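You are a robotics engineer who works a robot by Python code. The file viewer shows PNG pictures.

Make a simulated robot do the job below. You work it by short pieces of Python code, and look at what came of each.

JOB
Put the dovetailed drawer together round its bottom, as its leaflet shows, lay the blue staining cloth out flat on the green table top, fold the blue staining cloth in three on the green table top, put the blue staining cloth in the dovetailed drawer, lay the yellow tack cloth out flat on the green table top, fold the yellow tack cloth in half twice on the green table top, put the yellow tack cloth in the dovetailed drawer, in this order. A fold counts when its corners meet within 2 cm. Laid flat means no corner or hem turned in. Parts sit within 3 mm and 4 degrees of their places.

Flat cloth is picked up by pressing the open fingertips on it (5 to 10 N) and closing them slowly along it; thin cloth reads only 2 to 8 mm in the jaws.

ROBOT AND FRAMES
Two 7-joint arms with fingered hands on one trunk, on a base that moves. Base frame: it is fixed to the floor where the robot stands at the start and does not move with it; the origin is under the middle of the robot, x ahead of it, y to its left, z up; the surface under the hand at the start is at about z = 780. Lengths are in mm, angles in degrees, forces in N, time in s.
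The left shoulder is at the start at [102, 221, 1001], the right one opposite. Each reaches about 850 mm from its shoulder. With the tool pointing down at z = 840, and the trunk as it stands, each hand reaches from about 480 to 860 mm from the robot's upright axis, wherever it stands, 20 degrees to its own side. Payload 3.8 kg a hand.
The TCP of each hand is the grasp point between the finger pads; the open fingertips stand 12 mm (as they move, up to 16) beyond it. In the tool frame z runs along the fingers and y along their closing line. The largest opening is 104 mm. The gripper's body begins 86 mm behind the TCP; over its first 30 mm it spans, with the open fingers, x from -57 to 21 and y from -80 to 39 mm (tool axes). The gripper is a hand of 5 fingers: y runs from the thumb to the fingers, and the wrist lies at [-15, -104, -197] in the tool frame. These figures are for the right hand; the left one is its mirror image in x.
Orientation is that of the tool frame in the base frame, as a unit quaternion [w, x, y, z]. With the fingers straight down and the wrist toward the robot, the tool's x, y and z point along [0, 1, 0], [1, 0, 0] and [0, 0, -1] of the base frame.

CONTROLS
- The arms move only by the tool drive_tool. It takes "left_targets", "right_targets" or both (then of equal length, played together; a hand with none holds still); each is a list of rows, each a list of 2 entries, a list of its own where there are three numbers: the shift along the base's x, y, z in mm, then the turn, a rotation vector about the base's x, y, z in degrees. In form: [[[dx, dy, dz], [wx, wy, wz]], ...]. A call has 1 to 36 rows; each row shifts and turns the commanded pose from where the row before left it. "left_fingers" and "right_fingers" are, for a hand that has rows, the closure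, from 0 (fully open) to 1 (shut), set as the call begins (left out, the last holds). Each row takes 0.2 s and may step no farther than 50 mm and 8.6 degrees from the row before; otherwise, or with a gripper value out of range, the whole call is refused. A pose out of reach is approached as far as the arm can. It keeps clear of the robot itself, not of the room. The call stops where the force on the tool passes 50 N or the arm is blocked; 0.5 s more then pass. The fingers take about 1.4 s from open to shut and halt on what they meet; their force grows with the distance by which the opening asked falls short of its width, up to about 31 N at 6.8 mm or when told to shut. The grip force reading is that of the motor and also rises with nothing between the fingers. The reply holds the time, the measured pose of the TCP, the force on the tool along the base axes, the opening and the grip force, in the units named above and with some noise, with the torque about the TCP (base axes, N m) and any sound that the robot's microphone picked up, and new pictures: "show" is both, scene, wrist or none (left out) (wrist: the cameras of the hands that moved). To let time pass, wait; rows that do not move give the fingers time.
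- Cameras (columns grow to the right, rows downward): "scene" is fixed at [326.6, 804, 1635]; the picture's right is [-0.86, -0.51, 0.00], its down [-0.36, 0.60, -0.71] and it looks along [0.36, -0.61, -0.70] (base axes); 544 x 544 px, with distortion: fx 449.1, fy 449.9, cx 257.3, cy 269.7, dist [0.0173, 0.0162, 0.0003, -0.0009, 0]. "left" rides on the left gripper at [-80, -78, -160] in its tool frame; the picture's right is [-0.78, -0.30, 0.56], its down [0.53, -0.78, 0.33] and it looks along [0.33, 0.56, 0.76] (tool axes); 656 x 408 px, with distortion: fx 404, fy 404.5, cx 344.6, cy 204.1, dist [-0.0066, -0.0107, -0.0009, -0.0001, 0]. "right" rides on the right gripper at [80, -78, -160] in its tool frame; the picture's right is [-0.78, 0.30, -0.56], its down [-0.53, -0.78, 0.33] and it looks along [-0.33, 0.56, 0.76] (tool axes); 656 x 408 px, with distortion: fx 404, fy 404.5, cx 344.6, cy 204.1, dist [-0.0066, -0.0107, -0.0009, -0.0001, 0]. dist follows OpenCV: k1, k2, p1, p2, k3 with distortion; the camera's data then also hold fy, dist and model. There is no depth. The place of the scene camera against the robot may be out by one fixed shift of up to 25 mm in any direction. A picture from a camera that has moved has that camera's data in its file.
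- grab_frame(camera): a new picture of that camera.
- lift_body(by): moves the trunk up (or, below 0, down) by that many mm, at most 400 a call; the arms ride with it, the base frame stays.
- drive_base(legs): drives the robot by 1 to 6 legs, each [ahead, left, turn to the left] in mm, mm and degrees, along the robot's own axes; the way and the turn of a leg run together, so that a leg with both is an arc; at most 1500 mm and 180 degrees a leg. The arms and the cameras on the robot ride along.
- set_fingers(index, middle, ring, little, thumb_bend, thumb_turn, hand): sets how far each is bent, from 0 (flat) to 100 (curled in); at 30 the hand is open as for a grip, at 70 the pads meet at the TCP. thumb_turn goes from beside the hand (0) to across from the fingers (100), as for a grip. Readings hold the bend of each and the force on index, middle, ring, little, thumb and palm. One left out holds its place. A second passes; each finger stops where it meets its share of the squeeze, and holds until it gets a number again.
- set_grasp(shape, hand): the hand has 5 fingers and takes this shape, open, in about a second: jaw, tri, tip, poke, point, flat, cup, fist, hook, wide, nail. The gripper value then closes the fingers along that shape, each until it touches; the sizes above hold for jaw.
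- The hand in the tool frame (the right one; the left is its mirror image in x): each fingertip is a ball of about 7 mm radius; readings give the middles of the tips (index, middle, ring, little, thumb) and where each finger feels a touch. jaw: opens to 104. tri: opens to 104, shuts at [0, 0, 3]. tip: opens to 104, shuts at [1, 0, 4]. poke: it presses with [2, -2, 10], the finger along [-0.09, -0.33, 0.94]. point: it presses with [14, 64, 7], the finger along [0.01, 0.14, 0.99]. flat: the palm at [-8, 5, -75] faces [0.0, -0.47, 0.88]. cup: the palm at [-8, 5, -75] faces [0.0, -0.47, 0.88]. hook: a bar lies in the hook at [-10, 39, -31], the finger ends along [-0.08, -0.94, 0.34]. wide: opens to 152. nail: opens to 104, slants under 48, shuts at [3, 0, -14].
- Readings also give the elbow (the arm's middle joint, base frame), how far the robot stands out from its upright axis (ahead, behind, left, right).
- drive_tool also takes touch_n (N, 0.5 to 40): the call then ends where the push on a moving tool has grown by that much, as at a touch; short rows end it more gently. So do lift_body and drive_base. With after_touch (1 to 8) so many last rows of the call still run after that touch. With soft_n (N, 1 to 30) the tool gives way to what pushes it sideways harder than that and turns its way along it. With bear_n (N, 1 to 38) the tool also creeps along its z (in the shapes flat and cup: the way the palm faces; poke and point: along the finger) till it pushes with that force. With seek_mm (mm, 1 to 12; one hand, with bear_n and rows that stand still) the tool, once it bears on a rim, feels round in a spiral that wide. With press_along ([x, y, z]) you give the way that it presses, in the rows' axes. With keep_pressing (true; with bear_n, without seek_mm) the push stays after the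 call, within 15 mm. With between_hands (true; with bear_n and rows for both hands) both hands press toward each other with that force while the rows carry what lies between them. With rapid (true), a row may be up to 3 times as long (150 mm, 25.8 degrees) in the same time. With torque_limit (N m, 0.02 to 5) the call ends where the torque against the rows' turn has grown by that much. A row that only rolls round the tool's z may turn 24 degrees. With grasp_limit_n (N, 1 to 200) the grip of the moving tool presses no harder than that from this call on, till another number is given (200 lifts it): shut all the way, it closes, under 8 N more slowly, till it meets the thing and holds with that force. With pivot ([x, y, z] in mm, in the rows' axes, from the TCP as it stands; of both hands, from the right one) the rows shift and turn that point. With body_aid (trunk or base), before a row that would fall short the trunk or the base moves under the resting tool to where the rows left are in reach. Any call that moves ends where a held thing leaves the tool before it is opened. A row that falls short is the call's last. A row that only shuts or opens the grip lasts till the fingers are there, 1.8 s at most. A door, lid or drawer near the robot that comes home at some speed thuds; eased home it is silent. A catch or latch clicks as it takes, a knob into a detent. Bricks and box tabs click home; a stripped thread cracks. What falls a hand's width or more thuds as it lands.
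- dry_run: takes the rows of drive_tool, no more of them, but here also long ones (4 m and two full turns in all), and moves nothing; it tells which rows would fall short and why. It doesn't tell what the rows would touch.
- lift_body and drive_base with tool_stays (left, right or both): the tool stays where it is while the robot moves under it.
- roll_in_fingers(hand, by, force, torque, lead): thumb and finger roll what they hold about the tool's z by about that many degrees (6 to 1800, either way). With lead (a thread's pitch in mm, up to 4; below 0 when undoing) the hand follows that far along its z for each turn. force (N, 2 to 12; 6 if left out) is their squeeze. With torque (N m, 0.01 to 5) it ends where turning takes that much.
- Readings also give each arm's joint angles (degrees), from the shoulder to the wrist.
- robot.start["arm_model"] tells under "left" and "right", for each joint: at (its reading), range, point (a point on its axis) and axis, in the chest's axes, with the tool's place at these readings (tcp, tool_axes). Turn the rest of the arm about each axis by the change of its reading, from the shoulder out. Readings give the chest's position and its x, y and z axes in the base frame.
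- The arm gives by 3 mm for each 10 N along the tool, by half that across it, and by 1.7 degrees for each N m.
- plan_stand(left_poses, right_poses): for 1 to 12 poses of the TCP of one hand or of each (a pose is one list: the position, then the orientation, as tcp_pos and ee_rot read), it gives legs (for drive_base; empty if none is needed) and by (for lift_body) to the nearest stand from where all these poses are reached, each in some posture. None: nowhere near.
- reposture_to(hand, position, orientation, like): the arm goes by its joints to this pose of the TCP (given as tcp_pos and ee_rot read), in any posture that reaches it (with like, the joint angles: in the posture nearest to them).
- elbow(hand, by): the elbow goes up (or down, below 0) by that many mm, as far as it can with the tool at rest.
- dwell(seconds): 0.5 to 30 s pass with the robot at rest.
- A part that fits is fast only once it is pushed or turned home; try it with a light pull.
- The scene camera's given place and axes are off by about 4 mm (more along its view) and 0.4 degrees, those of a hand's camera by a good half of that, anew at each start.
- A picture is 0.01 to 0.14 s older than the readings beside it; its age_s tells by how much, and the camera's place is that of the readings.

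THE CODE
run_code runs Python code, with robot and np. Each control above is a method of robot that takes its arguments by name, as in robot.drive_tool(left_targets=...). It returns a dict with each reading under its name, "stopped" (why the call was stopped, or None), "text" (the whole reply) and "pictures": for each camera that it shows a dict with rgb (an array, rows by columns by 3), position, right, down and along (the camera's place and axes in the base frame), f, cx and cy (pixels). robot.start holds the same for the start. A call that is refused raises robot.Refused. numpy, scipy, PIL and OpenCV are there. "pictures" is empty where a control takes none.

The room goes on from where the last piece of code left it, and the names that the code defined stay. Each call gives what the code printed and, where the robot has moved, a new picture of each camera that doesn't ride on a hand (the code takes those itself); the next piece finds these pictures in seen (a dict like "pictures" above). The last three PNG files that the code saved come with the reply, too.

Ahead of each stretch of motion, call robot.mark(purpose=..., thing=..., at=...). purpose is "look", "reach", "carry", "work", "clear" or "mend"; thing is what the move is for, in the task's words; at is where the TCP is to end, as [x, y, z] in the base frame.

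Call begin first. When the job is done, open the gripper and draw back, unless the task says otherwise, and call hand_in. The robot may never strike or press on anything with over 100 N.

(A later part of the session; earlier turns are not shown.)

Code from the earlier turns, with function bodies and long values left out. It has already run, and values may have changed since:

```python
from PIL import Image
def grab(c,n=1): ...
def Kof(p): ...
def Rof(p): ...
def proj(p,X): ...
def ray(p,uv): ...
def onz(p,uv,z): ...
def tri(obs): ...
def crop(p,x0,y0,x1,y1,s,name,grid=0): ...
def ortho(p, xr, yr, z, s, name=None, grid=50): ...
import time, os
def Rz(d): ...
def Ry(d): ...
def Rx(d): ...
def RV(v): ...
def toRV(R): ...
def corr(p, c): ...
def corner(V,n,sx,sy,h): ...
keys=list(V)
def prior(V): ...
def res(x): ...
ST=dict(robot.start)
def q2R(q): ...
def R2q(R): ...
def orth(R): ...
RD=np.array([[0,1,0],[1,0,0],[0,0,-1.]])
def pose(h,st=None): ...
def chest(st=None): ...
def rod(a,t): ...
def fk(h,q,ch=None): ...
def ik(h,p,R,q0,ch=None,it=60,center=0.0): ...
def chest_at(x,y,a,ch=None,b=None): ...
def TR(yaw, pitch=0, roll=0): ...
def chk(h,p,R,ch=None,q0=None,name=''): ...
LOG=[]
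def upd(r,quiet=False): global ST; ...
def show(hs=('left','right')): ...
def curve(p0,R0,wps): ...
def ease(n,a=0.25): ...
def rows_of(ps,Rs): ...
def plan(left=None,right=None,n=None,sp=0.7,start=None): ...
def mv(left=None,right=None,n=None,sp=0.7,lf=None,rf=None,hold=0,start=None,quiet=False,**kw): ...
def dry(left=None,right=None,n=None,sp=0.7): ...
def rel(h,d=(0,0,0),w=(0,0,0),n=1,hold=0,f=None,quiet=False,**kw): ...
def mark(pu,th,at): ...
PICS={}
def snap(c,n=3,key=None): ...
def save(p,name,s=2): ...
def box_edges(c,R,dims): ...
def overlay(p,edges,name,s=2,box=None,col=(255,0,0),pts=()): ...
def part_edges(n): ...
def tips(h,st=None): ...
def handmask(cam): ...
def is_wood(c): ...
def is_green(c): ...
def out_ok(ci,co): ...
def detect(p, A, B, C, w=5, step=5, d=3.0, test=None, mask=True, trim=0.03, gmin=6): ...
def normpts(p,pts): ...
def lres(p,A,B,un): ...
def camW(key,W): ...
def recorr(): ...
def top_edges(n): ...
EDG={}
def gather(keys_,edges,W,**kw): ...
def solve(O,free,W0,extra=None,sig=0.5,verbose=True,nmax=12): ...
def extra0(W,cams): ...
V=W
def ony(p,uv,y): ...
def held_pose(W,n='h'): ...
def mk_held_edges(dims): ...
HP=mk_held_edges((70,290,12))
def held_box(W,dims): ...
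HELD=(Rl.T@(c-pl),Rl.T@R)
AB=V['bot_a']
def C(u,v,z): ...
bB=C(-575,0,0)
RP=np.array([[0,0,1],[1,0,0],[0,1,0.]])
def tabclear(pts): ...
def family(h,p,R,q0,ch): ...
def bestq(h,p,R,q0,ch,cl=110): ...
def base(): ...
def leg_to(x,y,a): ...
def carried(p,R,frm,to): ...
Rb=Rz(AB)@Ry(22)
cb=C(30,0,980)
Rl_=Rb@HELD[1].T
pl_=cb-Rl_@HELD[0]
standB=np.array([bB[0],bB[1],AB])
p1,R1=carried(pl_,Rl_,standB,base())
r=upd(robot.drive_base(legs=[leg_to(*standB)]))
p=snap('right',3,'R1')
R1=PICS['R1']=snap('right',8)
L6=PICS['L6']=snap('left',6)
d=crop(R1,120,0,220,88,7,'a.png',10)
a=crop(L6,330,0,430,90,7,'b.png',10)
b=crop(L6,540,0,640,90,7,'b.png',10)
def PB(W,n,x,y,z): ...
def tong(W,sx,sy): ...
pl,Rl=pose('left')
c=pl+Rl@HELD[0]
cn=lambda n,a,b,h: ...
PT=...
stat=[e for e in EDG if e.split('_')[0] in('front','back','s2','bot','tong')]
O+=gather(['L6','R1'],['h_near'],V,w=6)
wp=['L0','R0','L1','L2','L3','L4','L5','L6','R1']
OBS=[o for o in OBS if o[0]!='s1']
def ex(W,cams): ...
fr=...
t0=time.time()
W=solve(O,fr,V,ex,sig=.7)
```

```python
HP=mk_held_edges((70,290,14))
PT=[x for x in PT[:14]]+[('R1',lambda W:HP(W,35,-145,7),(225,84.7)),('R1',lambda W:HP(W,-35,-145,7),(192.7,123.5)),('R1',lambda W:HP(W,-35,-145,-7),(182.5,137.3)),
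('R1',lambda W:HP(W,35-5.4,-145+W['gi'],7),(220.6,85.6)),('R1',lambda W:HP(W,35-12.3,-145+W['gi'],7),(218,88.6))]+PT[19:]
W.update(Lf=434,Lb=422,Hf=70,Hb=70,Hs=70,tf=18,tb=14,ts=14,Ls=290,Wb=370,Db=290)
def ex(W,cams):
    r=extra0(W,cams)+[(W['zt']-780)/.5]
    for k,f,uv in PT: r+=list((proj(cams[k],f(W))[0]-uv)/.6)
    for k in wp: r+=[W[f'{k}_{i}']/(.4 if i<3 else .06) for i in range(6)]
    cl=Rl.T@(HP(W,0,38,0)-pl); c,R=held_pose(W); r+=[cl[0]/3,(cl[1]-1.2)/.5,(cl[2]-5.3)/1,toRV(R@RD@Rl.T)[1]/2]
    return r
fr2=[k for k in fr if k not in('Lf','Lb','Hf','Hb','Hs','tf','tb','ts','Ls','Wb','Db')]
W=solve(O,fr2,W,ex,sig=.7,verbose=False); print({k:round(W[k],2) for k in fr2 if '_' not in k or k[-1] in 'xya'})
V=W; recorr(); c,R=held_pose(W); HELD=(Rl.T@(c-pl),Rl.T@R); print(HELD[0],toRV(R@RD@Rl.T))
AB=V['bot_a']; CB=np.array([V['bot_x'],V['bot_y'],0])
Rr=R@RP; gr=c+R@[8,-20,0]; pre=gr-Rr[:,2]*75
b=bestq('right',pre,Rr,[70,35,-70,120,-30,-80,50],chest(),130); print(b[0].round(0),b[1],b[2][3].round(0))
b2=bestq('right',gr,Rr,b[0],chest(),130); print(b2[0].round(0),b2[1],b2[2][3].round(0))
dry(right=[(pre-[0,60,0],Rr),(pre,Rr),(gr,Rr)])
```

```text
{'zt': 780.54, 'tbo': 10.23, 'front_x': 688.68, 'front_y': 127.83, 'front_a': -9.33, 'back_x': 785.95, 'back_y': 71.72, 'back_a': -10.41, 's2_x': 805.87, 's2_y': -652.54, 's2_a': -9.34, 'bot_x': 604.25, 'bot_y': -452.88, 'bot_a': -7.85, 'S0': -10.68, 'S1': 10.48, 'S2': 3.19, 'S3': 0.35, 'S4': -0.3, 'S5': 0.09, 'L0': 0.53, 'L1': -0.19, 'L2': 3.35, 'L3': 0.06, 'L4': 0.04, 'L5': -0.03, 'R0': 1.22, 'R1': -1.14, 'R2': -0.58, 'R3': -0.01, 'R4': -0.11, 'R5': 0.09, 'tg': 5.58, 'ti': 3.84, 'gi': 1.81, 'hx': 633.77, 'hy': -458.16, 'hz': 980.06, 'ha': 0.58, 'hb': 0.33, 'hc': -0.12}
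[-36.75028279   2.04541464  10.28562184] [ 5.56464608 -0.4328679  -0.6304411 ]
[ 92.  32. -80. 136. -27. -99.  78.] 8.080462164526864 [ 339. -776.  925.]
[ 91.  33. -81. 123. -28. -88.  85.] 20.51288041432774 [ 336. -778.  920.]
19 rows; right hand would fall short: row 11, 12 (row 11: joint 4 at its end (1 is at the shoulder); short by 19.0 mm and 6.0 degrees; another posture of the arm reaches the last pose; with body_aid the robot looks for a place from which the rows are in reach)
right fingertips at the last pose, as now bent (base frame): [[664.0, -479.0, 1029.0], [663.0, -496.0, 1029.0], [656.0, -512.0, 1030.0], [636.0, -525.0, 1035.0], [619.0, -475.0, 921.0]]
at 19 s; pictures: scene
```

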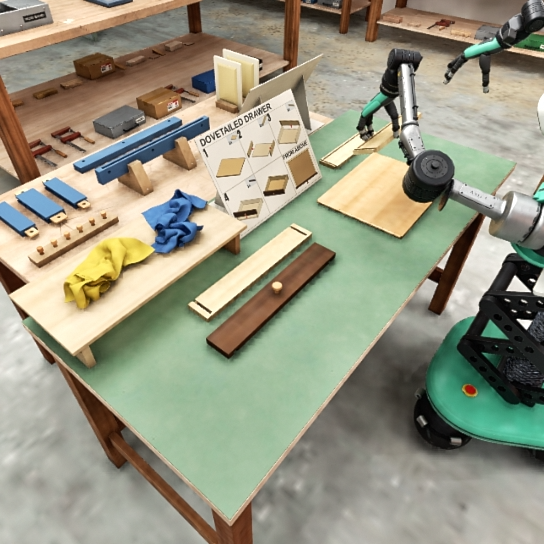

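```python
def handpts(h,w=104):
    s=1 if h=='right' else -1; y=w/2+7
    P_=[[6,y,3],[-11,y,4],[-28,y,0],[-43,y,-19],[0,-y,2],[10,y+8,-30],[-45,y+8,-40],[10,45,-80],[-50,45,-80],[0,-60,-40],[0,-65,-80],[15,-80,-110],[-50,-60,-110],[-15,-104,-197],[80,-78,-160]]
    return np.array(P_,float)*[s,1,1]
def dbox(X,c,R,dims): 
    U=np.abs((X-c)@R)-np.array(dims)/2; return np.linalg.norm(np.maximum(U,0),axis=1)
pre=gr-Rr[:,2]*80+R[:,1]*-35
b=bestq('right',pre,Rr,[70,35,-70,120,-30,-80,50],chest(),140); qT=b[0]; print(qT.round(0),b[1])
q0=np.array(ST['right_joint angles'])
for t in np.linspace(0,1,11):
    p_,R_,pts,_=fk('right',q0+(qT-q0)*t); X=p_+handpts('right')@R_.T
    print(round(t,1),p_.round(0),R_[:,2].round(2),'board',dbox(X,c,R,(70,308,14)).min().round(0),'minz',X[:,2].min().round(0),'elb',tabclear(pts).round(0))
```

```text
[ 92.  41. -79. 141. -25. -97.  80.] 2.7216863404615026
0.0 [ 492. -685. 1070.] [ 0.  0. -1.] board 112.0 minz 1066.0 elb 282.0
0.1 [ 491. -770. 1044.] [ 0.04 -0.05 -1.  ] board 187.0 minz 1038.0 elb 282.0
0.2 [ 488. -830. 1007.] [ 0.07 -0.1  -0.99] board 233.0 minz 999.0 elb 282.0
0.3 [ 491. -863.  967.] [ 0.09 -0.14 -0.99] board 210.0 minz 956.0 elb 282.0
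0.4 [ 504. -868.  930.] [ 0.12 -0.19 -0.97] board 181.0 minz 916.0 elb 266.0
0.5 [ 526. -848.  904.] [ 0.19 -0.24 -0.95] board 143.0 minz 885.0 elb 225.0
0.6 [ 554. -806.  895.] [ 0.29 -0.28 -0.91] board 102.0 minz 870.0 elb 187.0
0.7 [ 579. -746.  904.] [ 0.43 -0.31 -0.84] board 86.0 minz 871.0 elb 156.0
0.8 [ 594. -671.  930.] [ 0.61 -0.3  -0.73] board 50.0 minz 888.0 elb 136.0
0.9 [ 589. -588.  967.] [ 0.78 -0.24 -0.58] board 31.0 minz 917.0 elb 138.0
1.0 [ 560. -504. 1006.] [ 0.92 -0.12 -0.38] board 62.0 minz 950.0 elb 151.0
at 19 s; pictures: none, as the robot has not moved
```

```python
out=[]
for back in (80,100):
  for rt in (80,140,200):
    for dz in (0,40):
      for yaw in (0,20,35):
        for pit in (0,15):
            pp=gr-Rr[:,2]*back-R[:,1]*rt+[0,0,dz]; RR=Rz(yaw)@RV(R[:,1]*pit)@Rr
            b=bestq('right',pp,RR,[85,45,-75,120,-20,-80,70],chest(),150)
            if not b: continue
            m=1e9
            for t in np.linspace(0,1,15):
                p_,R_,pts,_=fk('right',q0+(b[0]-q0)*t); X=p_+handpts('right')@R_.T; m=min(m,dbox(X,c,R,(70,308,14)).min())
            if m>55 and b[1]>5: out.append((round(m),round(b[1]),back,rt,dz,yaw,pit,b[0].round(0)))
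for o in out: print(o)
```

```text
(65, 7, 80, 140, 40, 35, 15, array([ 36., 108.,  -5., 137.,  -1.,  -9., 113.]))
(66, 9, 80, 200, 0, 35, 15, array([ 84., 103., -60., 135., -32.,   1., 132.]))
(92, 8, 80, 200, 40, 35, 0, array([ 162.,  107., -133.,  136.,  -35.,    0.,  123.]))
(100, 11, 80, 200, 40, 35, 15, array([ 69., 106., -38., 133., -35.,   3., 143.]))
(76, 6, 100, 200, 0, 35, 15, array([ 89., 107., -62., 138., -31.,   2., 133.]))
(103, 5, 100, 200, 40, 35, 0, array([ 151.,  109., -121.,  139.,  -35.,    0.,  125.]))
(110, 8, 100, 200, 40, 35, 15, array([ 76., 109., -43., 136., -34.,   4., 143.]))
at 19 s; pictures: none, as the robot has not moved
```

```python
pp=C(-50,-240,1040); RR=TR(AB+5,35)
F=family('right',pp,RR,[110,50,-75,115,40,-85,60],chest()); F.sort(key=lambda f:f[2][3][2])
for f in F[::2]: print(f[0].round(0),round(f[1]),f[2][3].round(0))
qT=min(F,key=lambda f:abs(f[2][3][2]-1000))[0]
for t in np.linspace(0,1,6):
    p_,R_,pts,_=fk('right',q0+(qT-q0)*t); X=p_+handpts('right')@R_.T
    print(round(t,1),p_.round(0),R_[:,2].round(2),'board',dbox(X,c,R,(70,308,14)).min().round(0),'minz',X[:,2].min().round(0),'elb',tabclear(pts).round(0))
```

```text
[  61.   25.    5.  140.   30. -106.   16.] 4 [ 286. -764.  823.]
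[  60.   35.    3.  140.   37. -101.   25.] 4 [ 260. -806.  840.]
[ 60.  46.   1. 140.  43. -95.  32.] 4 [ 230. -842.  865.]
[ 60.  57.  -1. 140.  48. -87.  39.] 4 [ 198. -872.  898.]
[ 61.  68.  -5. 140.  53. -80.  45.] 4 [ 165. -893.  936.]
[ 66.  78. -12. 140.  56. -73.  51.] 4 [ 138. -903.  973.]
[ 75.  83. -22. 140.  58. -68.  54.] 4 [ 122. -905.  995.]
[ 86.  85. -33. 140.  58. -67.  55.] 4 [ 115. -905. 1005.]
[ 97.  86. -45. 140.  59. -65.  56.] 4 [ 112. -905. 1011.]
[108.  87. -56. 140.  59. -65.  56.] 4 [ 109. -905. 1015.]
[119.  87. -67. 140.  59. -64.  56.] 4 [ 107. -905. 1018.]
[130.  87. -79. 140.  59. -64.  57.] 4 [ 106. -905. 1020.]
[142.  87. -90. 140.  59. -63.  57.] 4 [ 104. -905. 1023.]
[ 153.   87. -101.  140.   60.  -63.   57.] 4 [ 103. -904. 1025.]
[ 164.   87. -113.  140.   60.  -62.   58.] 4 [ 101. -904. 1028.]
0.0 [ 492. -685. 1070.] [ 0.  0. -1.] board 112.0 minz 1066.0 elb 282.0
0.2 [ 486. -746. 1063.] [ 0.12 -0.03 -0.99] board 168.0 minz 1053.0 elb 282.0
0.4 [ 485. -776. 1048.] [ 0.22 -0.05 -0.97] board 195.0 minz 1032.0 elb 282.0
0.6 [ 493. -774. 1034.] [ 0.33 -0.06 -0.94] board 189.0 minz 1013.0 elb 282.0
0.8 [ 509. -742. 1030.] [ 0.45 -0.05 -0.89] board 153.0 minz 1002.0 elb 282.0
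1.0 [ 522. -684. 1040.] [ 0.57 -0.03 -0.82] board 106.0 minz 1005.0 elb 256.0
at 19 s; pictures: none, as the robot has not moved
```

```python
pp=C(5,-290,1030); RR=TR(AB,40)
F=family('right',pp,RR,[100,50,-75,115,30,-85,70],chest()); F.sort(key=lambda f:f[2][3][2])
f=min(F,key=lambda f:abs(f[2][3][2]-975)); qT=f[0]; print(qT.round(0),f[1],f[2][3])
mm=1e9
for t in np.linspace(0,1,6):
    p_,R_,pts,_=fk('right',q0+(qT-q0)*t); X=p_+handpts('right')@R_.T; mm=min(mm,dbox(X,c,R,(70,308,14)).min())
    print(round(t,1),p_.round(0),R_[:,2].round(2),'board',dbox(X,c,R,(70,308,14)).min().round(0),'minz',X[:,2].min().round(0),'elb',tabclear(pts).round(0))
if mm>80 and f[1]>8:
    mark('reach','drawer side',gr)
    r=upd(robot.reposture_to(hand='right',position=pp.round(1).tolist(),orientation=R2q(RR),like=qT.round(1).tolist())); print(ST['right_elbow'])
    dry(right=[(gr-Rr[:,2]*78-R[:,1]*130,Rr),(gr-Rr[:,2]*72,Rr),(gr,Rr)])
    p=snap('right',4,'R2'); overlay(p,held_box(V,(70,290,14)),'a.png')
```

```text
[ 58.  82. -13. 133.  45. -60.  54.] 10.955114963188748 [ 119.52177455 -904.60651423  980.03167289]
0.0 [ 492. -685. 1070.] [ 0.  0. -1.] board 112.0 minz 1066.0 elb 282.0
0.2 [ 502. -750. 1061.] [ 0.14 -0.04 -0.99] board 168.0 minz 1050.0 elb 282.0
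0.4 [ 512. -790. 1046.] [ 0.26 -0.08 -0.96] board 204.0 minz 1028.0 elb 282.0
0.6 [ 527. -802. 1031.] [ 0.38 -0.11 -0.92] board 208.0 minz 1006.0 elb 282.0
0.8 [ 548. -785. 1024.] [ 0.5  -0.11 -0.86] board 185.0 minz 992.0 elb 277.0
1.0 [ 570. -741. 1030.] [ 0.64 -0.09 -0.77] board 139.0 minz 991.0 elb 237.0
t 21.1 stopped: None base [34.6, -376.6, -7.9] []
  l [ 640.6 -421.6  988.2] z [-0.379 -0.011 -0.925] y [ 0.916 -0.149 -0.373] F [0.1, -0.1, -2.6] M [0.07, -0.02, 0.02] w 58.1 g 30.9 ff [16.3, 9.0, 4.0, 0.0, 28.5, 0.0] q [119, 18, -66, 69, 79, -106, 50]
  r [ 569.7 -738.5 1029.8] z [ 0.637 -0.086 -0.766] y [ 0.759 -0.101  0.643] F [0.0, -0.7, 0.1] M [0.03, 0.02, 0.01] w 103.5 g 0.0 ff [0.0, 0.0, 0.1, 0.0, 0.0, 0.0] q [27, 97, 14, 133, 47, -50, 64]
[93.8, -901.1, 1046.3]
13 rows; right hand would fall short: row 3, 4, 5, 6, 7 (row 3: joint 4 at its end (1 is at the shoulder); short by 8.0 mm and 1.0 degrees; another posture of the arm reaches the last pose; with body_aid the robot looks for a place from which the rows are in reach)
right fingertips at the last pose, as now bent (base frame): [[663.0, -481.0, 1029.0], [662.0, -498.0, 1029.0], [656.0, -514.0, 1030.0], [636.0, -527.0, 1035.0], [618.0, -477.0, 921.0]]
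at 21 s; pictures: scene, a.png
```

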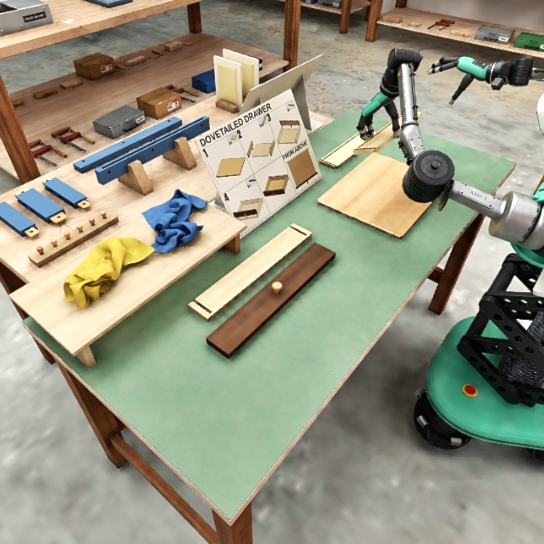

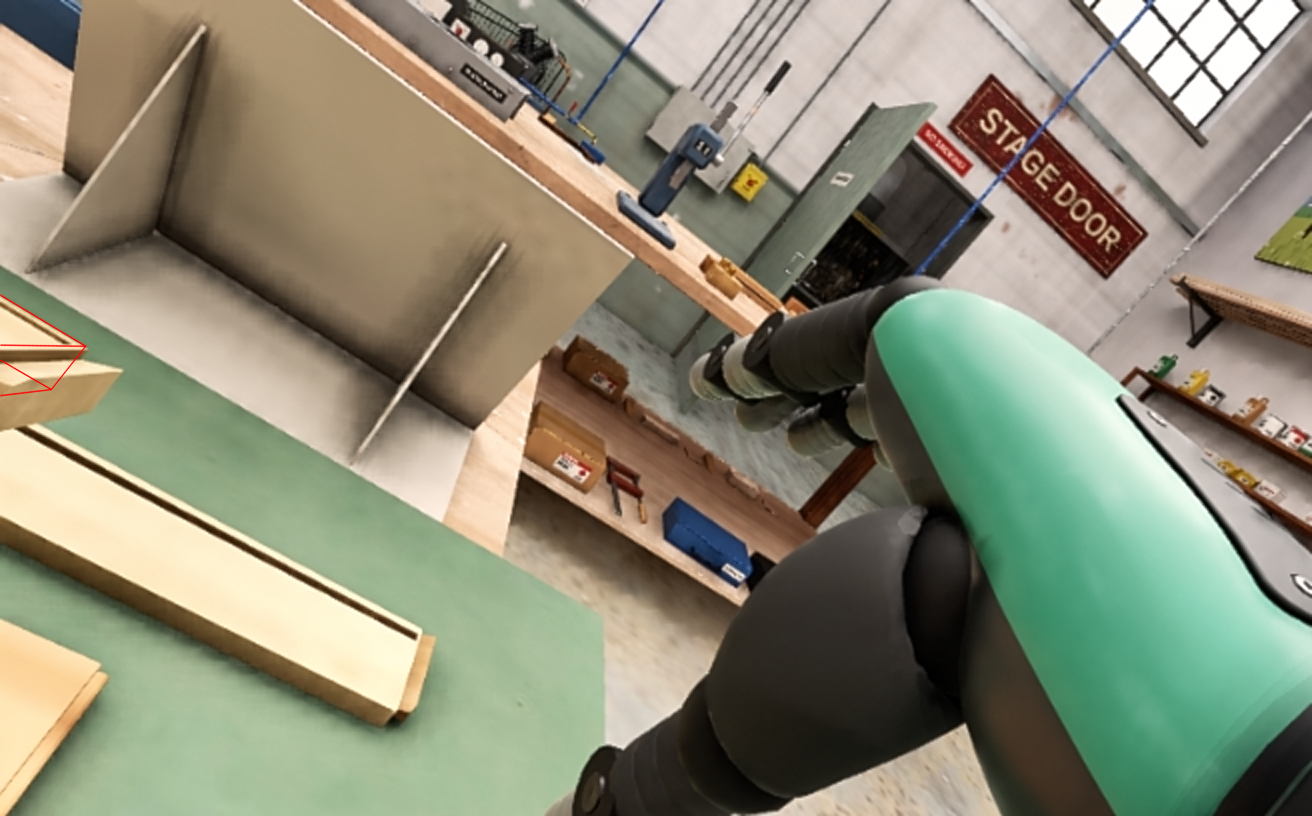

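```python
pl,Rl=pose('left'); sh=Rz(AB)@[45,0,0]
c2=pl+sh+Rl@HELD[0]; R2=Rl@HELD[1]; Rr=R2@RP; gr=c2+R2@[8,-20,0]
wr=[(gr-Rr[:,2]*80-R2[:,1]*150,RV(R2[:,1]*14)@Rr),(gr-Rr[:,2]*72,Rr)]
r=dry(left=[(pl+sh,Rl)],right=wr+[(gr,Rr)])
_,tj=plan(left=[(pl+sh,Rl)],right=wr,sp=.5)
print([dbox(p_+handpts('right',60)@R_.T,pl_+Rl@HELD[0],R2,(70,308,14)).min().round(0) for p_,R_,pl_ in zip(*tj['right'],tj['left'][0])])
if 'every row is in reach' in r['text']:
    mv(left=[(pl+sh,Rl)],right=wr,sp=.5,rf=0.55); print(ST['right_elbow'])
    pl,Rl=pose('left'); E=box_edges(pl+Rl@HELD[0],Rl@HELD[1],(70,290,14))
    overlay(snap('right',4,'R3'),E,'a.png'); overlay(snap('left',4,'L7'),E,'b.png',pts=tips('right'))
```

```text
13 rows; right hand would fall short: row 12 (row 12: joint 1, 2 at its end (1 is at the shoulder); short by 25.0 mm and 0.0 degrees; another posture of the arm reaches the last pose; with body_aid the robot looks for a place from which the rows are in reach)
left fingertips at the last pose, as now bent (base frame): [[719.0, -440.0, 968.0], [722.0, -423.0, 968.0], [726.0, -407.0, 971.0], [730.0, -391.0, 982.0], [650.0, -422.0, 999.0]]
right fingertips at the last pose, as now bent (base frame): [[708.0, -487.0, 1029.0], [707.0, -504.0, 1029.0], [700.0, -521.0, 1030.0], [680.0, -533.0, 1035.0], [663.0, -483.0, 921.0]]
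[np.float64(134.0), np.float64(127.0), np.float64(115.0), np.float64(95.0), np.float64(73.0), np.float64(53.0), np.float64(37.0), np.float64(30.0), np.float64(33.0), np.float64(35.0), np.float64(36.0), np.float64(37.0), np.float64(38.0), np.float64(39.0), np.float64(39.0)]
at 21 s; pictures: scene
```

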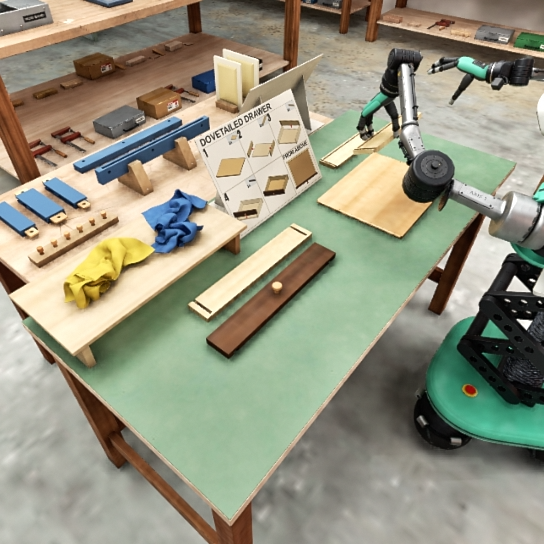

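```python
r=upd(robot.elbow(hand='right',by=-100)); print(ST['right_elbow'])
r=dry(left=[(pl+sh,Rl)],right=wr+[(gr,Rr)])
```

```text
t 23.7 stopped: None base [34.6, -376.6, -7.9] []
  l [ 640.6 -421.6  987.7] z [-0.379 -0.011 -0.925] y [ 0.916 -0.149 -0.373] F [0.1, -0.4, -2.4] M [0.13, -0.06, -0.04] w 58.7 g 31.1 ff [15.6, 9.6, 4.3, 0.1, 29.0, 0.1] q [119, 18, -66, 69, 79, -106, 50]
  r [ 569.6 -739.7 1029.8] z [ 0.636 -0.086 -0.767] y [ 0.76  -0.104  0.642] F [-0.5, 0.3, 0.3] M [0.02, 0.01, 0.02] w 103.5 g 0.1 ff [0.1, 0.1, 0.1, 0.1, 0.0, 0.1] q [-5, 93, 48, 133, 47, -54, 60]
[103.4, -903.9, 1016.4]
13 rows; right hand would fall short: row 12 (row 12: joint 1, 2 at its end (1 is at the shoulder); short by 25.0 mm and 0.0 degrees; another posture of the arm reaches the last pose; with body_aid the robot looks for a place from which the rows are in reach)
left fingertips at the last pose, as now bent (base frame): [[719.0, -440.0, 968.0], [722.0, -423.0, 969.0], [726.0, -407.0, 971.0], [730.0, -391.0, 982.0], [650.0, -422.0, 999.0]]
right fingertips at the last pose, as now bent (base frame): [[708.0, -486.0, 1030.0], [707.0, -503.0, 1030.0], [701.0, -519.0, 1031.0], [680.0, -531.0, 1036.0], [663.0, -482.0, 922.0]]
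at 24 s; pictures: scene
```

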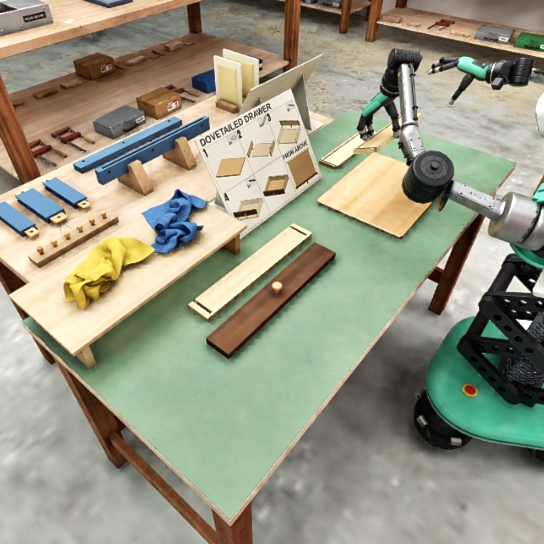

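```python
q0=np.array(ST['right_joint angles'])
for back,rt,dz in ((80,0,0),(85,30,10),(90,60,20)):
    pp=gr-Rr[:,2]*back-R2[:,1]*rt+[0,0,dz]
    b=bestq('right',pp,Rr,[85,35,-75,125,-20,-85,75],chest(),140); qT=b[0]; print(qT.round(0),b[1])
    for t in np.linspace(0,1,11):
        p_,R_,pts,_=fk('right',q0+(qT-q0)*t); X=p_+handpts('right')@R_.T
        print('  ',round(t,1),p_.round(0),R_[:,2].round(2),'board',dbox(X,c2,R2,(70,308,14)).min().round(0),'minz',X[:,2].min().round(0),'elb',tabclear(pts).round(0))
```

```text
[ 92.  32. -77. 130. -25. -92.  79.] 14.346156696714417
   0.0 [ 570. -741. 1030.] [ 0.63 -0.09 -0.77] board 146.0 minz 990.0 elb 274.0
   0.1 [ 567. -788. 1009.] [ 0.63 -0.15 -0.77] board 189.0 minz 969.0 elb 250.0
   0.2 [ 567. -815.  984.] [ 0.61 -0.17 -0.77] board 209.0 minz 945.0 elb 221.0
   0.3 [ 574. -820.  959.] [ 0.61 -0.18 -0.77] board 190.0 minz 921.0 elb 190.0
   0.4 [ 586. -806.  940.] [ 0.62 -0.18 -0.77] board 166.0 minz 902.0 elb 158.0
   0.5 [ 603. -773.  929.] [ 0.63 -0.16 -0.76] board 141.0 minz 891.0 elb 129.0
   0.6 [ 620. -725.  930.] [ 0.67 -0.15 -0.73] board 116.0 minz 890.0 elb 101.0
   0.7 [ 632. -667.  942.] [ 0.72 -0.15 -0.68] board 65.0 minz 899.0 elb 86.0
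   0.8 [ 636. -603.  962.] [ 0.78 -0.14 -0.61] board 27.0 minz 915.0 elb 94.0
   0.9 [ 628. -538.  985.] [ 0.85 -0.14 -0.51] board 40.0 minz 934.0 elb 114.0
   1.0 [ 609. -475. 1007.] [ 0.92 -0.12 -0.38] board 62.0 minz 952.0 elb 143.0
[ 91.  39. -74. 134. -22. -90.  78.] 9.803231474259917
   0.0 [ 570. -741. 1030.] [ 0.63 -0.09 -0.77] board 146.0 minz 990.0 elb 274.0
   0.1 [ 567. -782. 1011.] [ 0.63 -0.15 -0.76] board 184.0 minz 972.0 elb 253.0
   0.2 [ 566. -805.  990.] [ 0.62 -0.18 -0.76] board 203.0 minz 951.0 elb 227.0
   0.3 [ 571. -811.  970.] [ 0.62 -0.19 -0.76] board 195.0 minz 931.0 elb 199.0
   0.4 [ 581. -798.  955.] [ 0.63 -0.19 -0.75] board 175.0 minz 915.0 elb 171.0
   0.5 [ 595. -770.  947.] [ 0.66 -0.18 -0.73] board 155.0 minz 907.0 elb 143.0
   0.6 [ 609. -729.  949.] [ 0.69 -0.17 -0.7 ] board 125.0 minz 907.0 elb 118.0
   0.7 [ 619. -678.  959.] [ 0.74 -0.16 -0.66] board 78.0 minz 915.0 elb 100.0
   0.8 [ 622. -621.  977.] [ 0.79 -0.15 -0.59] board 41.0 minz 929.0 elb 103.0
   0.9 [ 616. -562.  998.] [ 0.86 -0.14 -0.5 ] board 51.0 minz 946.0 elb 119.0
   1.0 [ 600. -505. 1018.] [ 0.92 -0.12 -0.38] board 61.0 minz 963.0 elb 144.0
[ 88.  45. -68. 138. -20. -87.  77.] 5.7921845114687756
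   0.0 [ 570. -741. 1030.] [ 0.63 -0.09 -0.77] board 146.0 minz 990.0 elb 274.0
   0.1 [ 567. -776. 1014.] [ 0.63 -0.14 -0.76] board 178.0 minz 974.0 elb 255.0
   0.2 [ 566. -796.  997.] [ 0.63 -0.18 -0.75] board 196.0 minz 957.0 elb 232.0
   0.3 [ 569. -801.  982.] [ 0.64 -0.2  -0.74] board 198.0 minz 941.0 elb 208.0
   0.4 [ 576. -791.  970.] [ 0.65 -0.2  -0.73] board 185.0 minz 928.0 elb 183.0
   0.5 [ 587. -768.  964.] [ 0.68 -0.2  -0.71] board 164.0 minz 922.0 elb 158.0
   0.6 [ 598. -733.  966.] [ 0.71 -0.19 -0.68] board 131.0 minz 922.0 elb 136.0
   0.7 [ 606. -689.  976.] [ 0.76 -0.18 -0.63] board 92.0 minz 929.0 elb 116.0
   0.8 [ 609. -639.  991.] [ 0.81 -0.16 -0.57] board 58.0 minz 942.0 elb 111.0
   0.9 [ 604. -586. 1010.] [ 0.86 -0.15 -0.48] board 53.0 minz 958.0 elb 123.0
   1.0 [ 591. -534. 1029.] [ 0.92 -0.12 -0.38] board 62.0 minz 974.0 elb 143.0
at 24 s; pictures: none, as the robot has not moved
```

```python
pp=gr-Rr[:,2]*85-R2[:,1]*70+[0,0,25]; RR=RV(R2[:,1]*10)@Rr
b=bestq('right',pp,RR,[95,45,-75,125,-10,-85,75],chest(),170); qT=b[0]; print(qT.round(0),b[1],b[2][3])
print([(dbox(fk('right',q0+(qT-q0)*t)[0]+handpts('right')@fk('right',q0+(qT-q0)*t)[1].T,c2,R2,(70,308,14)).min().round(0),tabclear(fk('right',q0+(qT-q0)*t)[2]).round(0)) for t in np.linspace(0,1,11)])
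mv(left=[(pl+sh,Rl)],sp=.4)
r=upd(robot.reposture_to(hand='right',position=pp.round(1).tolist(),orientation=R2q(RR),like=qT.round(1).tolist())); print(ST['right_elbow'])
dry(right=[(gr-Rr[:,2]*68,Rr),(gr,Rr)])
pl,Rl=pose('left'); E=box_edges(pl+Rl@HELD[0],Rl@HELD[1],(70,290,14))
overlay(snap('right',4,'R3'),E,'a.png'); overlay(snap('left',4,'L7'),E,'b.png',pts=tips('right'));
```

```text
[ 98.  47. -68. 137.   0. -89.  77.] 6.518737172664885 [ 295.94487943 -835.9532596   962.88336626]
[(np.float64(146.0), np.float64(274.0)), (np.float64(176.0), np.float64(258.0)), (np.float64(190.0), np.float64(238.0)), (np.float64(188.0), np.float64(215.0)), (np.float64(174.0), np.float64(191.0)), (np.float64(150.0), np.float64(169.0)), (np.float64(117.0), np.float64(147.0)), (np.float64(82.0), np.float64(134.0)), (np.float64(58.0), np.float64(137.0)), (np.float64(58.0), np.float64(155.0)), (np.float64(66.0), np.float64(182.0))]
t 24.7 stopped: None base [34.6, -376.6, -7.9] []
  l [ 686.1 -429.8  988.6] z [-0.382 -0.011 -0.924] y [ 0.915 -0.147 -0.376] F [1.4, -0.5, -1.8] M [0.06, -0.04, 0.02] w 58.7 g 30.7 ff [15.7, 9.7, 4.2, 0.2, 29.0, 0.0] q [121, 10, -68, 51, 76, -103, 40]
t 30.6 stopped: None base [34.6, -376.6, -7.9] []
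  l [ 686.  -429.4  988.7] z [-0.383 -0.009 -0.924] y [ 0.914 -0.15  -0.378] F [-0.8, -1.0, -1.5] M [0.08, 0.01, -0.01] w 58.7 g 30.1 ff [15.9, 9.5, 4.3, 0.3, 29.1, 0.0] q [121, 10, -68, 51, 76, -102, 40]
  r [ 594.7 -543.4 1031. ] z [ 0.836 -0.105 -0.539] y [ 0.53  -0.103  0.842] F [0.7, -1.1, 0.3] M [-0.04, 0.0, 0.0] w 103.6 g 0.0 ff [0.1, 0.1, 0.1, 0.1, 0.0, 0.0] q [-25, 136, 59, 138, 18, -83, 112]
[252.8, -815.0, 1145.7]
6 rows; right hand would fall short: row 5 (row 5: joint 1, 2 at its end (1 is at the shoulder); short by 21.0 mm and 0.0 degrees; another posture of the arm reaches the last pose; with body_aid the robot looks for a place from which the rows are in reach)
right fingertips at the last pose, as now bent (base frame): [[708.0, -485.0, 1030.0], [706.0, -502.0, 1030.0], [700.0, -519.0, 1031.0], [680.0, -531.0, 1036.0], [663.0, -481.0, 922.0]]
at 31 s; pictures: scene, a.png, b.png
```

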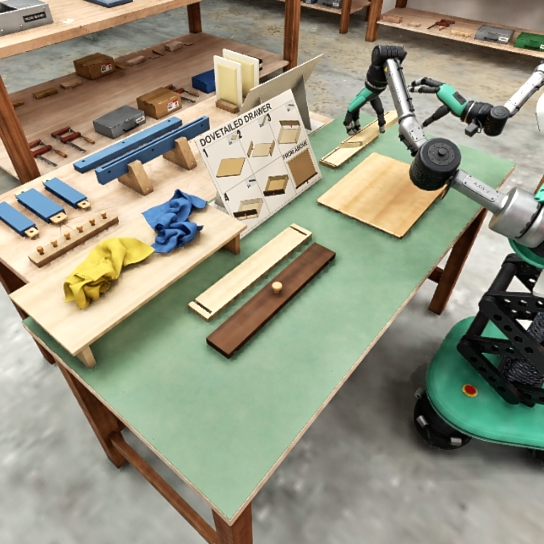

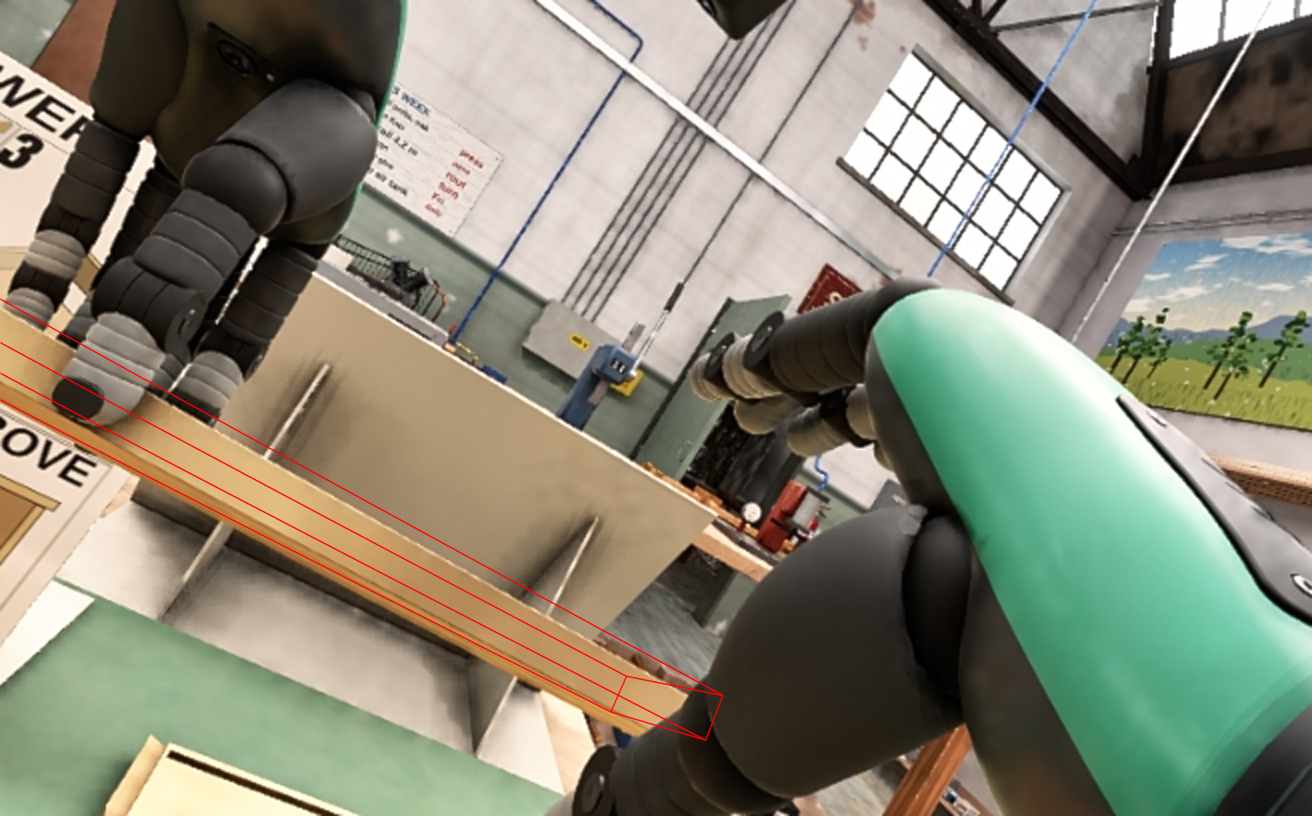

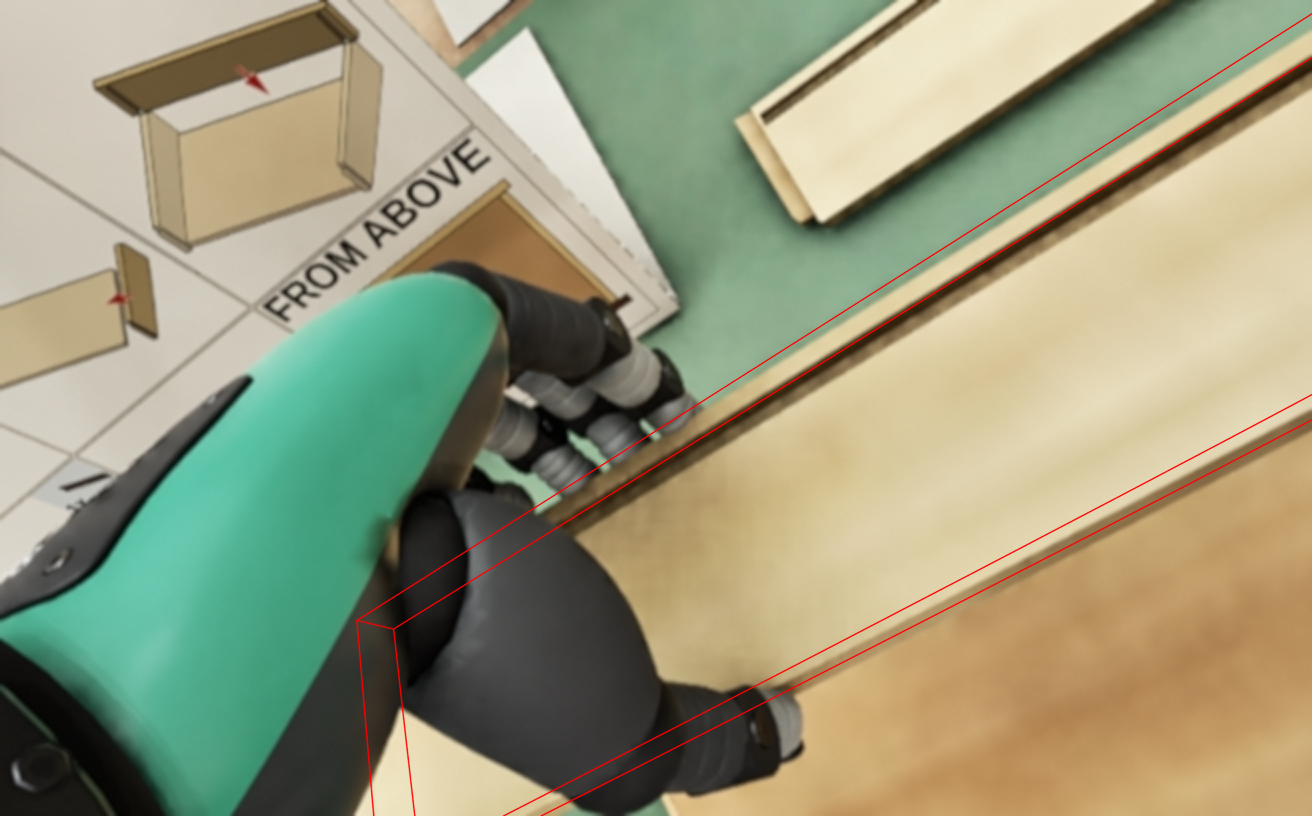

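```python
print(LOG[-1]['text'].split('\n')[-4:]); print([l['text'].split('\n')[-2:] for l in LOG[-5:]])
c=pl+Rl@HELD[0]; V.update(hx=c[0],hy=c[1],hz=c[2],ha=0,hb=0,hc=0,hR=Rl@HELD[1])
EDG['h_nearlo']=lambda W:(HP(W,-35,-145,-7),HP(W,-35,145,-7),HP(W,-35,0,7))
W=dict(V); W.update(hz=V['hz']-2)
O=gather(['L7'],['h_far','h_near'],W,w=8)+gather(['R3'],['h_near'],W,w=8,test=lambda a,b:is_wood(a) and is_wood(b) and a.sum()>b.sum()+30)+gather(['R3'],['h_nearlo'],W,w=9,test=lambda a,b:is_wood(a) and is_green(b))
def ex(W,cams):
    cl=Rl.T@(HP(W,0,38,0)-pl); return [(cl[0]-1)/1,(cl[1]-1.2)/.7,(cl[2]-5.5)/2,toRV(held_pose(W)[1]@RD@Rl.T)[1]/3]
W=solve(O,['hx','hy','hz','ha','hb','hc'],W,ex,sig=1.); V=W
c,R=held_pose(W); HELD=(Rl.T@(c-pl),Rl.T@R); print(HELD[0],toRV(R@RD@Rl.T))
overlay(PICS['R3'],held_box(W,(70,290,14)),'a.png'); overlay(PICS['L7'],held_box(W,(70,290,14)),'b.png');
Rr=R@RP; gr=c+R@[8,-20,0]
for d in (25,35,45):
    sh=Rr[:,2]*-d
    dry(left=[(pl,Rl),(pl+sh,Rl)],right=[(gr-Rr[:,2]*72,Rr),(gr+sh,Rr)])
```

```text
['robot x, y, heading: [34.6, -376.6, -7.9]', 'stands out: [730.0, 352.0, 358.0, 467.0]', 'chest position: [102.5, -388.5, 1008.4]', 'chest axes: [[0.9343, -0.1288, -0.3323], [0.1365, 0.9906, 0.0], [0.3292, -0.0454, 0.9432]]']
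[['chest position: [100.2, -387.8, 1012.0]', 'chest axes: [[0.9355, -0.129, -0.3288], [0.1365, 0.9906, -0.0003], [0.3258, -0.0446, 0.9444]]'], ['chest position: [101.0, -387.3, 1010.6]', 'chest axes: [[0.9352, -0.1288, -0.3298], [0.1365, 0.9906, 0.0001], [0.3267, -0.0451, 0.944]]'], ['chest position: [101.9, -388.0, 1008.2]', 'chest axes: [[0.934, -0.1287, -0.3333], [0.1365, 0.9906, 0.0001], [0.3302, -0.0456, 0.9428]]'], ['chest position: [102.0, -388.2, 1008.4]', 'chest axes: [[0.934, -0.1286, -0.3332], [0.1365, 0.9906, 0.0003], [0.33, -0.0458, 0.9429]]'], ['chest position: [102.5, -388.5, 1008.4]', 'chest axes: [[0.9343, -0.1288, -0.3323], [0.1365, 0.9906, 0.0], [0.3292, -0.0454, 0.9432]]']]
hx=677.04±0.21 hy=-465.99±0.99 hz=979.25±0.21 ha=0.66±0.18 hb=-1.01±0.27 hc=-0.26±0.14
L7:h_far n62 -0.0/0.1 | L7:h_near n45 -0.1/0.1 | R3:h_near n44 +0.1/0.1
[-36.76174139   0.87052178  12.49273253] [ 6.22773948 -1.4604516  -0.87109312]
5 rows; every row is in reach
left fingertips at the last pose, as now bent (base frame): [[696.0, -436.0, 978.0], [699.0, -419.0, 979.0], [702.0, -403.0, 980.0], [706.0, -387.0, 992.0], [626.0, -419.0, 1009.0]]
right fingertips at the last pose, as now bent (base frame): [[682.0, -484.0, 1039.0], [681.0, -501.0, 1038.0], [675.0, -518.0, 1039.0], [654.0, -530.0, 1043.0], [639.0, -479.0, 930.0]]
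4 rows; every row is in reach
left fingertips at the last pose, as now bent (base frame): [[687.0, -435.0, 982.0], [690.0, -418.0, 982.0], [693.0, -402.0, 984.0], [697.0, -386.0, 995.0], [617.0, -418.0, 1012.0]]
right fingertips at the last pose, as now bent (base frame): [[673.0, -483.0, 1042.0], [672.0, -500.0, 1042.0], [666.0, -516.0, 1043.0], [645.0, -529.0, 1047.0], [630.0, -478.0, 933.0]]
4 rows; every row is in reach
left fingertips at the last pose, as now bent (base frame): [[678.0, -434.0, 985.0], [681.0, -417.0, 986.0], [684.0, -401.0, 988.0], [688.0, -385.0, 999.0], [608.0, -416.0, 1016.0]]
right fingertips at the last pose, as now bent (base frame): [[664.0, -482.0, 1046.0], [663.0, -499.0, 1046.0], [656.0, -515.0, 1046.0], [636.0, -528.0, 1051.0], [621.0, -477.0, 937.0]]
at 31 s; pictures: scene, a.png, b.png
```

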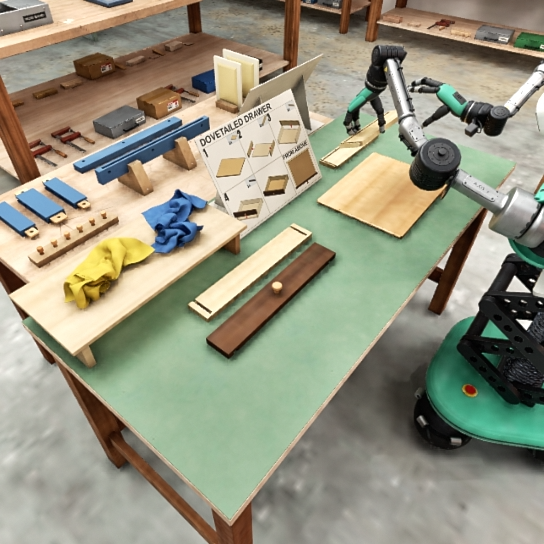

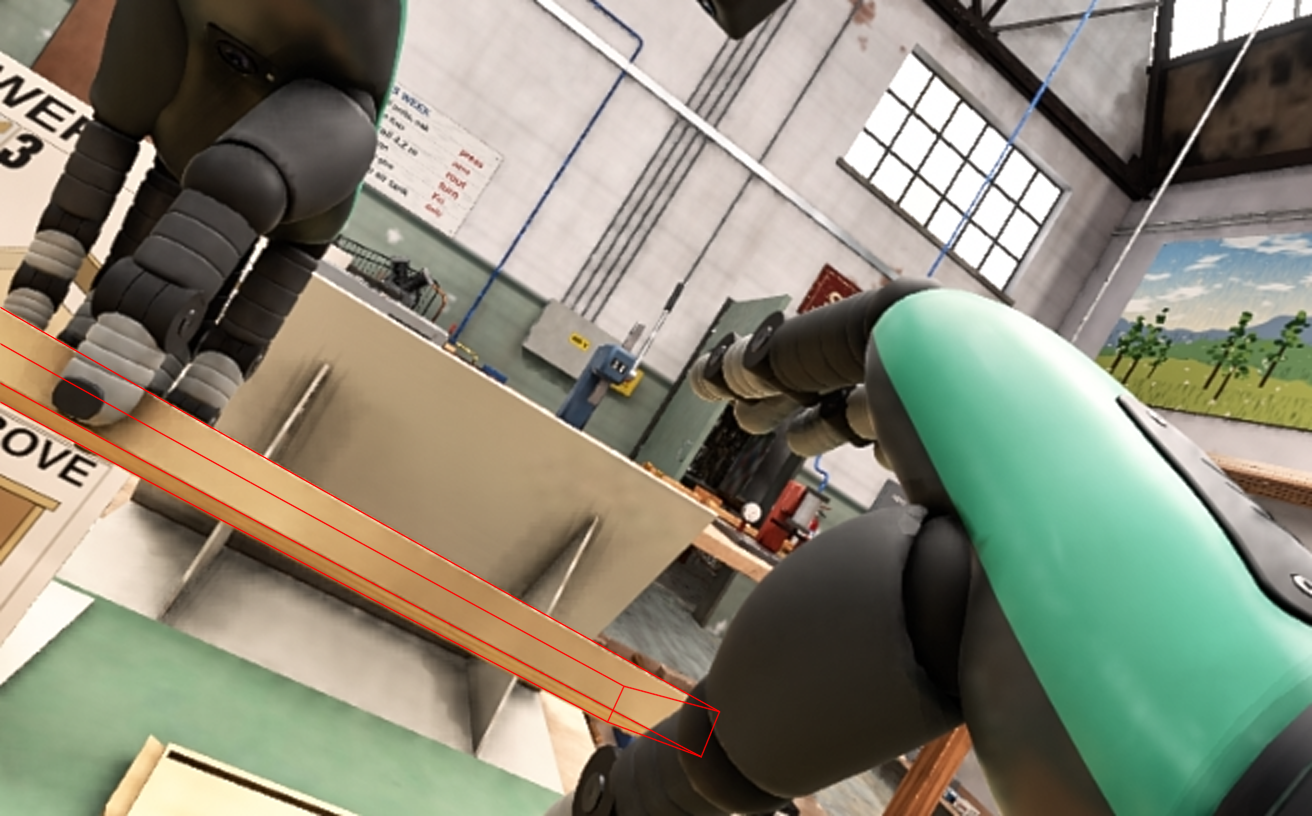

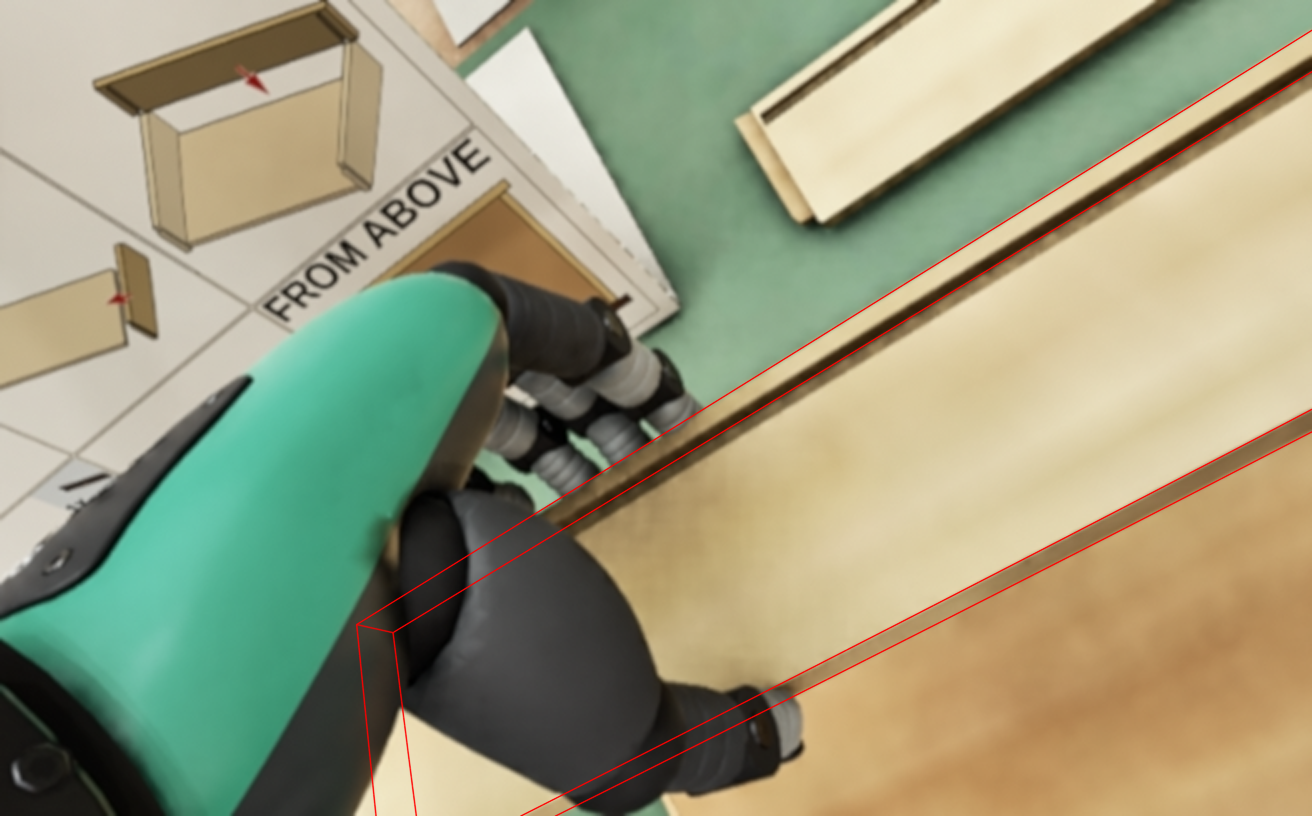

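```python
sh=Rr[:,2]*-40
mark('reach','drawer side',gr+sh)
mv(left=[(pl+sh*.05,Rl),(pl+sh,Rl)],right=[(gr-Rr[:,2]*74,Rr),(gr+sh,Rr)],rf=0.5,sp=0.25,hold=1); print(ST['right_fingertips'],ST['right_elbow'])
pl,Rl=pose('left'); pr,Rr_=pose('right'); c=pl+Rl@HELD[0]; R=Rl@HELD[1]; print('right TCP in board',R.T@(pr-c),toRV(Rr_@(R@RP).T)); print((tips('right')-c)@R)
E=box_edges(c,R,(70,290,14)); overlay(snap('right',4,'R4'),E,'a.png'); overlay(snap('left',4,'L8'),E,'b.png',pts=tips('right'));
```

```text
t 33.4 stopped: None base [34.6, -376.6, -7.9] []
  l [ 648.6 -422.3 1003.4] z [-0.383 -0.009 -0.924] y [ 0.914 -0.15  -0.378] F [0.0, -0.5, -2.3] M [0.1, -0.04, -0.01] w 58.6 g 31.5 ff [15.9, 9.5, 4.2, 0.3, 28.9, 0.1] q [122, 16, -69, 64, 82, -104, 48]
  r [ 644.6 -483.6  990.4] z [ 0.921 -0.122 -0.37 ] y [ 0.36  -0.097  0.928] F [0.1, -0.3, -0.2] M [-0.01, 0.01, 0.0] w 51.7 g 0.1 ff [0.0, 0.0, 0.0, 0.0, 0.1, 0.1] q [-67, 147, 81, 123, -16, -93, 100]
[[6.4, 32.5, 3.9], [-11.1, 32.7, 3.9], [-26.9, 33.6, 0.5], [-41.6, 34.6, -12.0], [-0.3, -34.4, 3.1]] [347.0, -780.1, 1009.6]
right TCP in board [  8.92006392 -23.82145619   0.89244887] [0.016096   0.07454858 0.04019371]
[[ 12.86022621 -17.41379044  33.38609349]
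 [ 12.87144302 -34.91375462  33.58889392]
 [  9.48255174 -50.71573224  34.49604277]
 [ -3.00688141 -65.42338342  35.51538384]
 [ 11.97349647 -24.12505243 -33.5116843 ]]
at 33 s; pictures: scene, a.png, b.png
```

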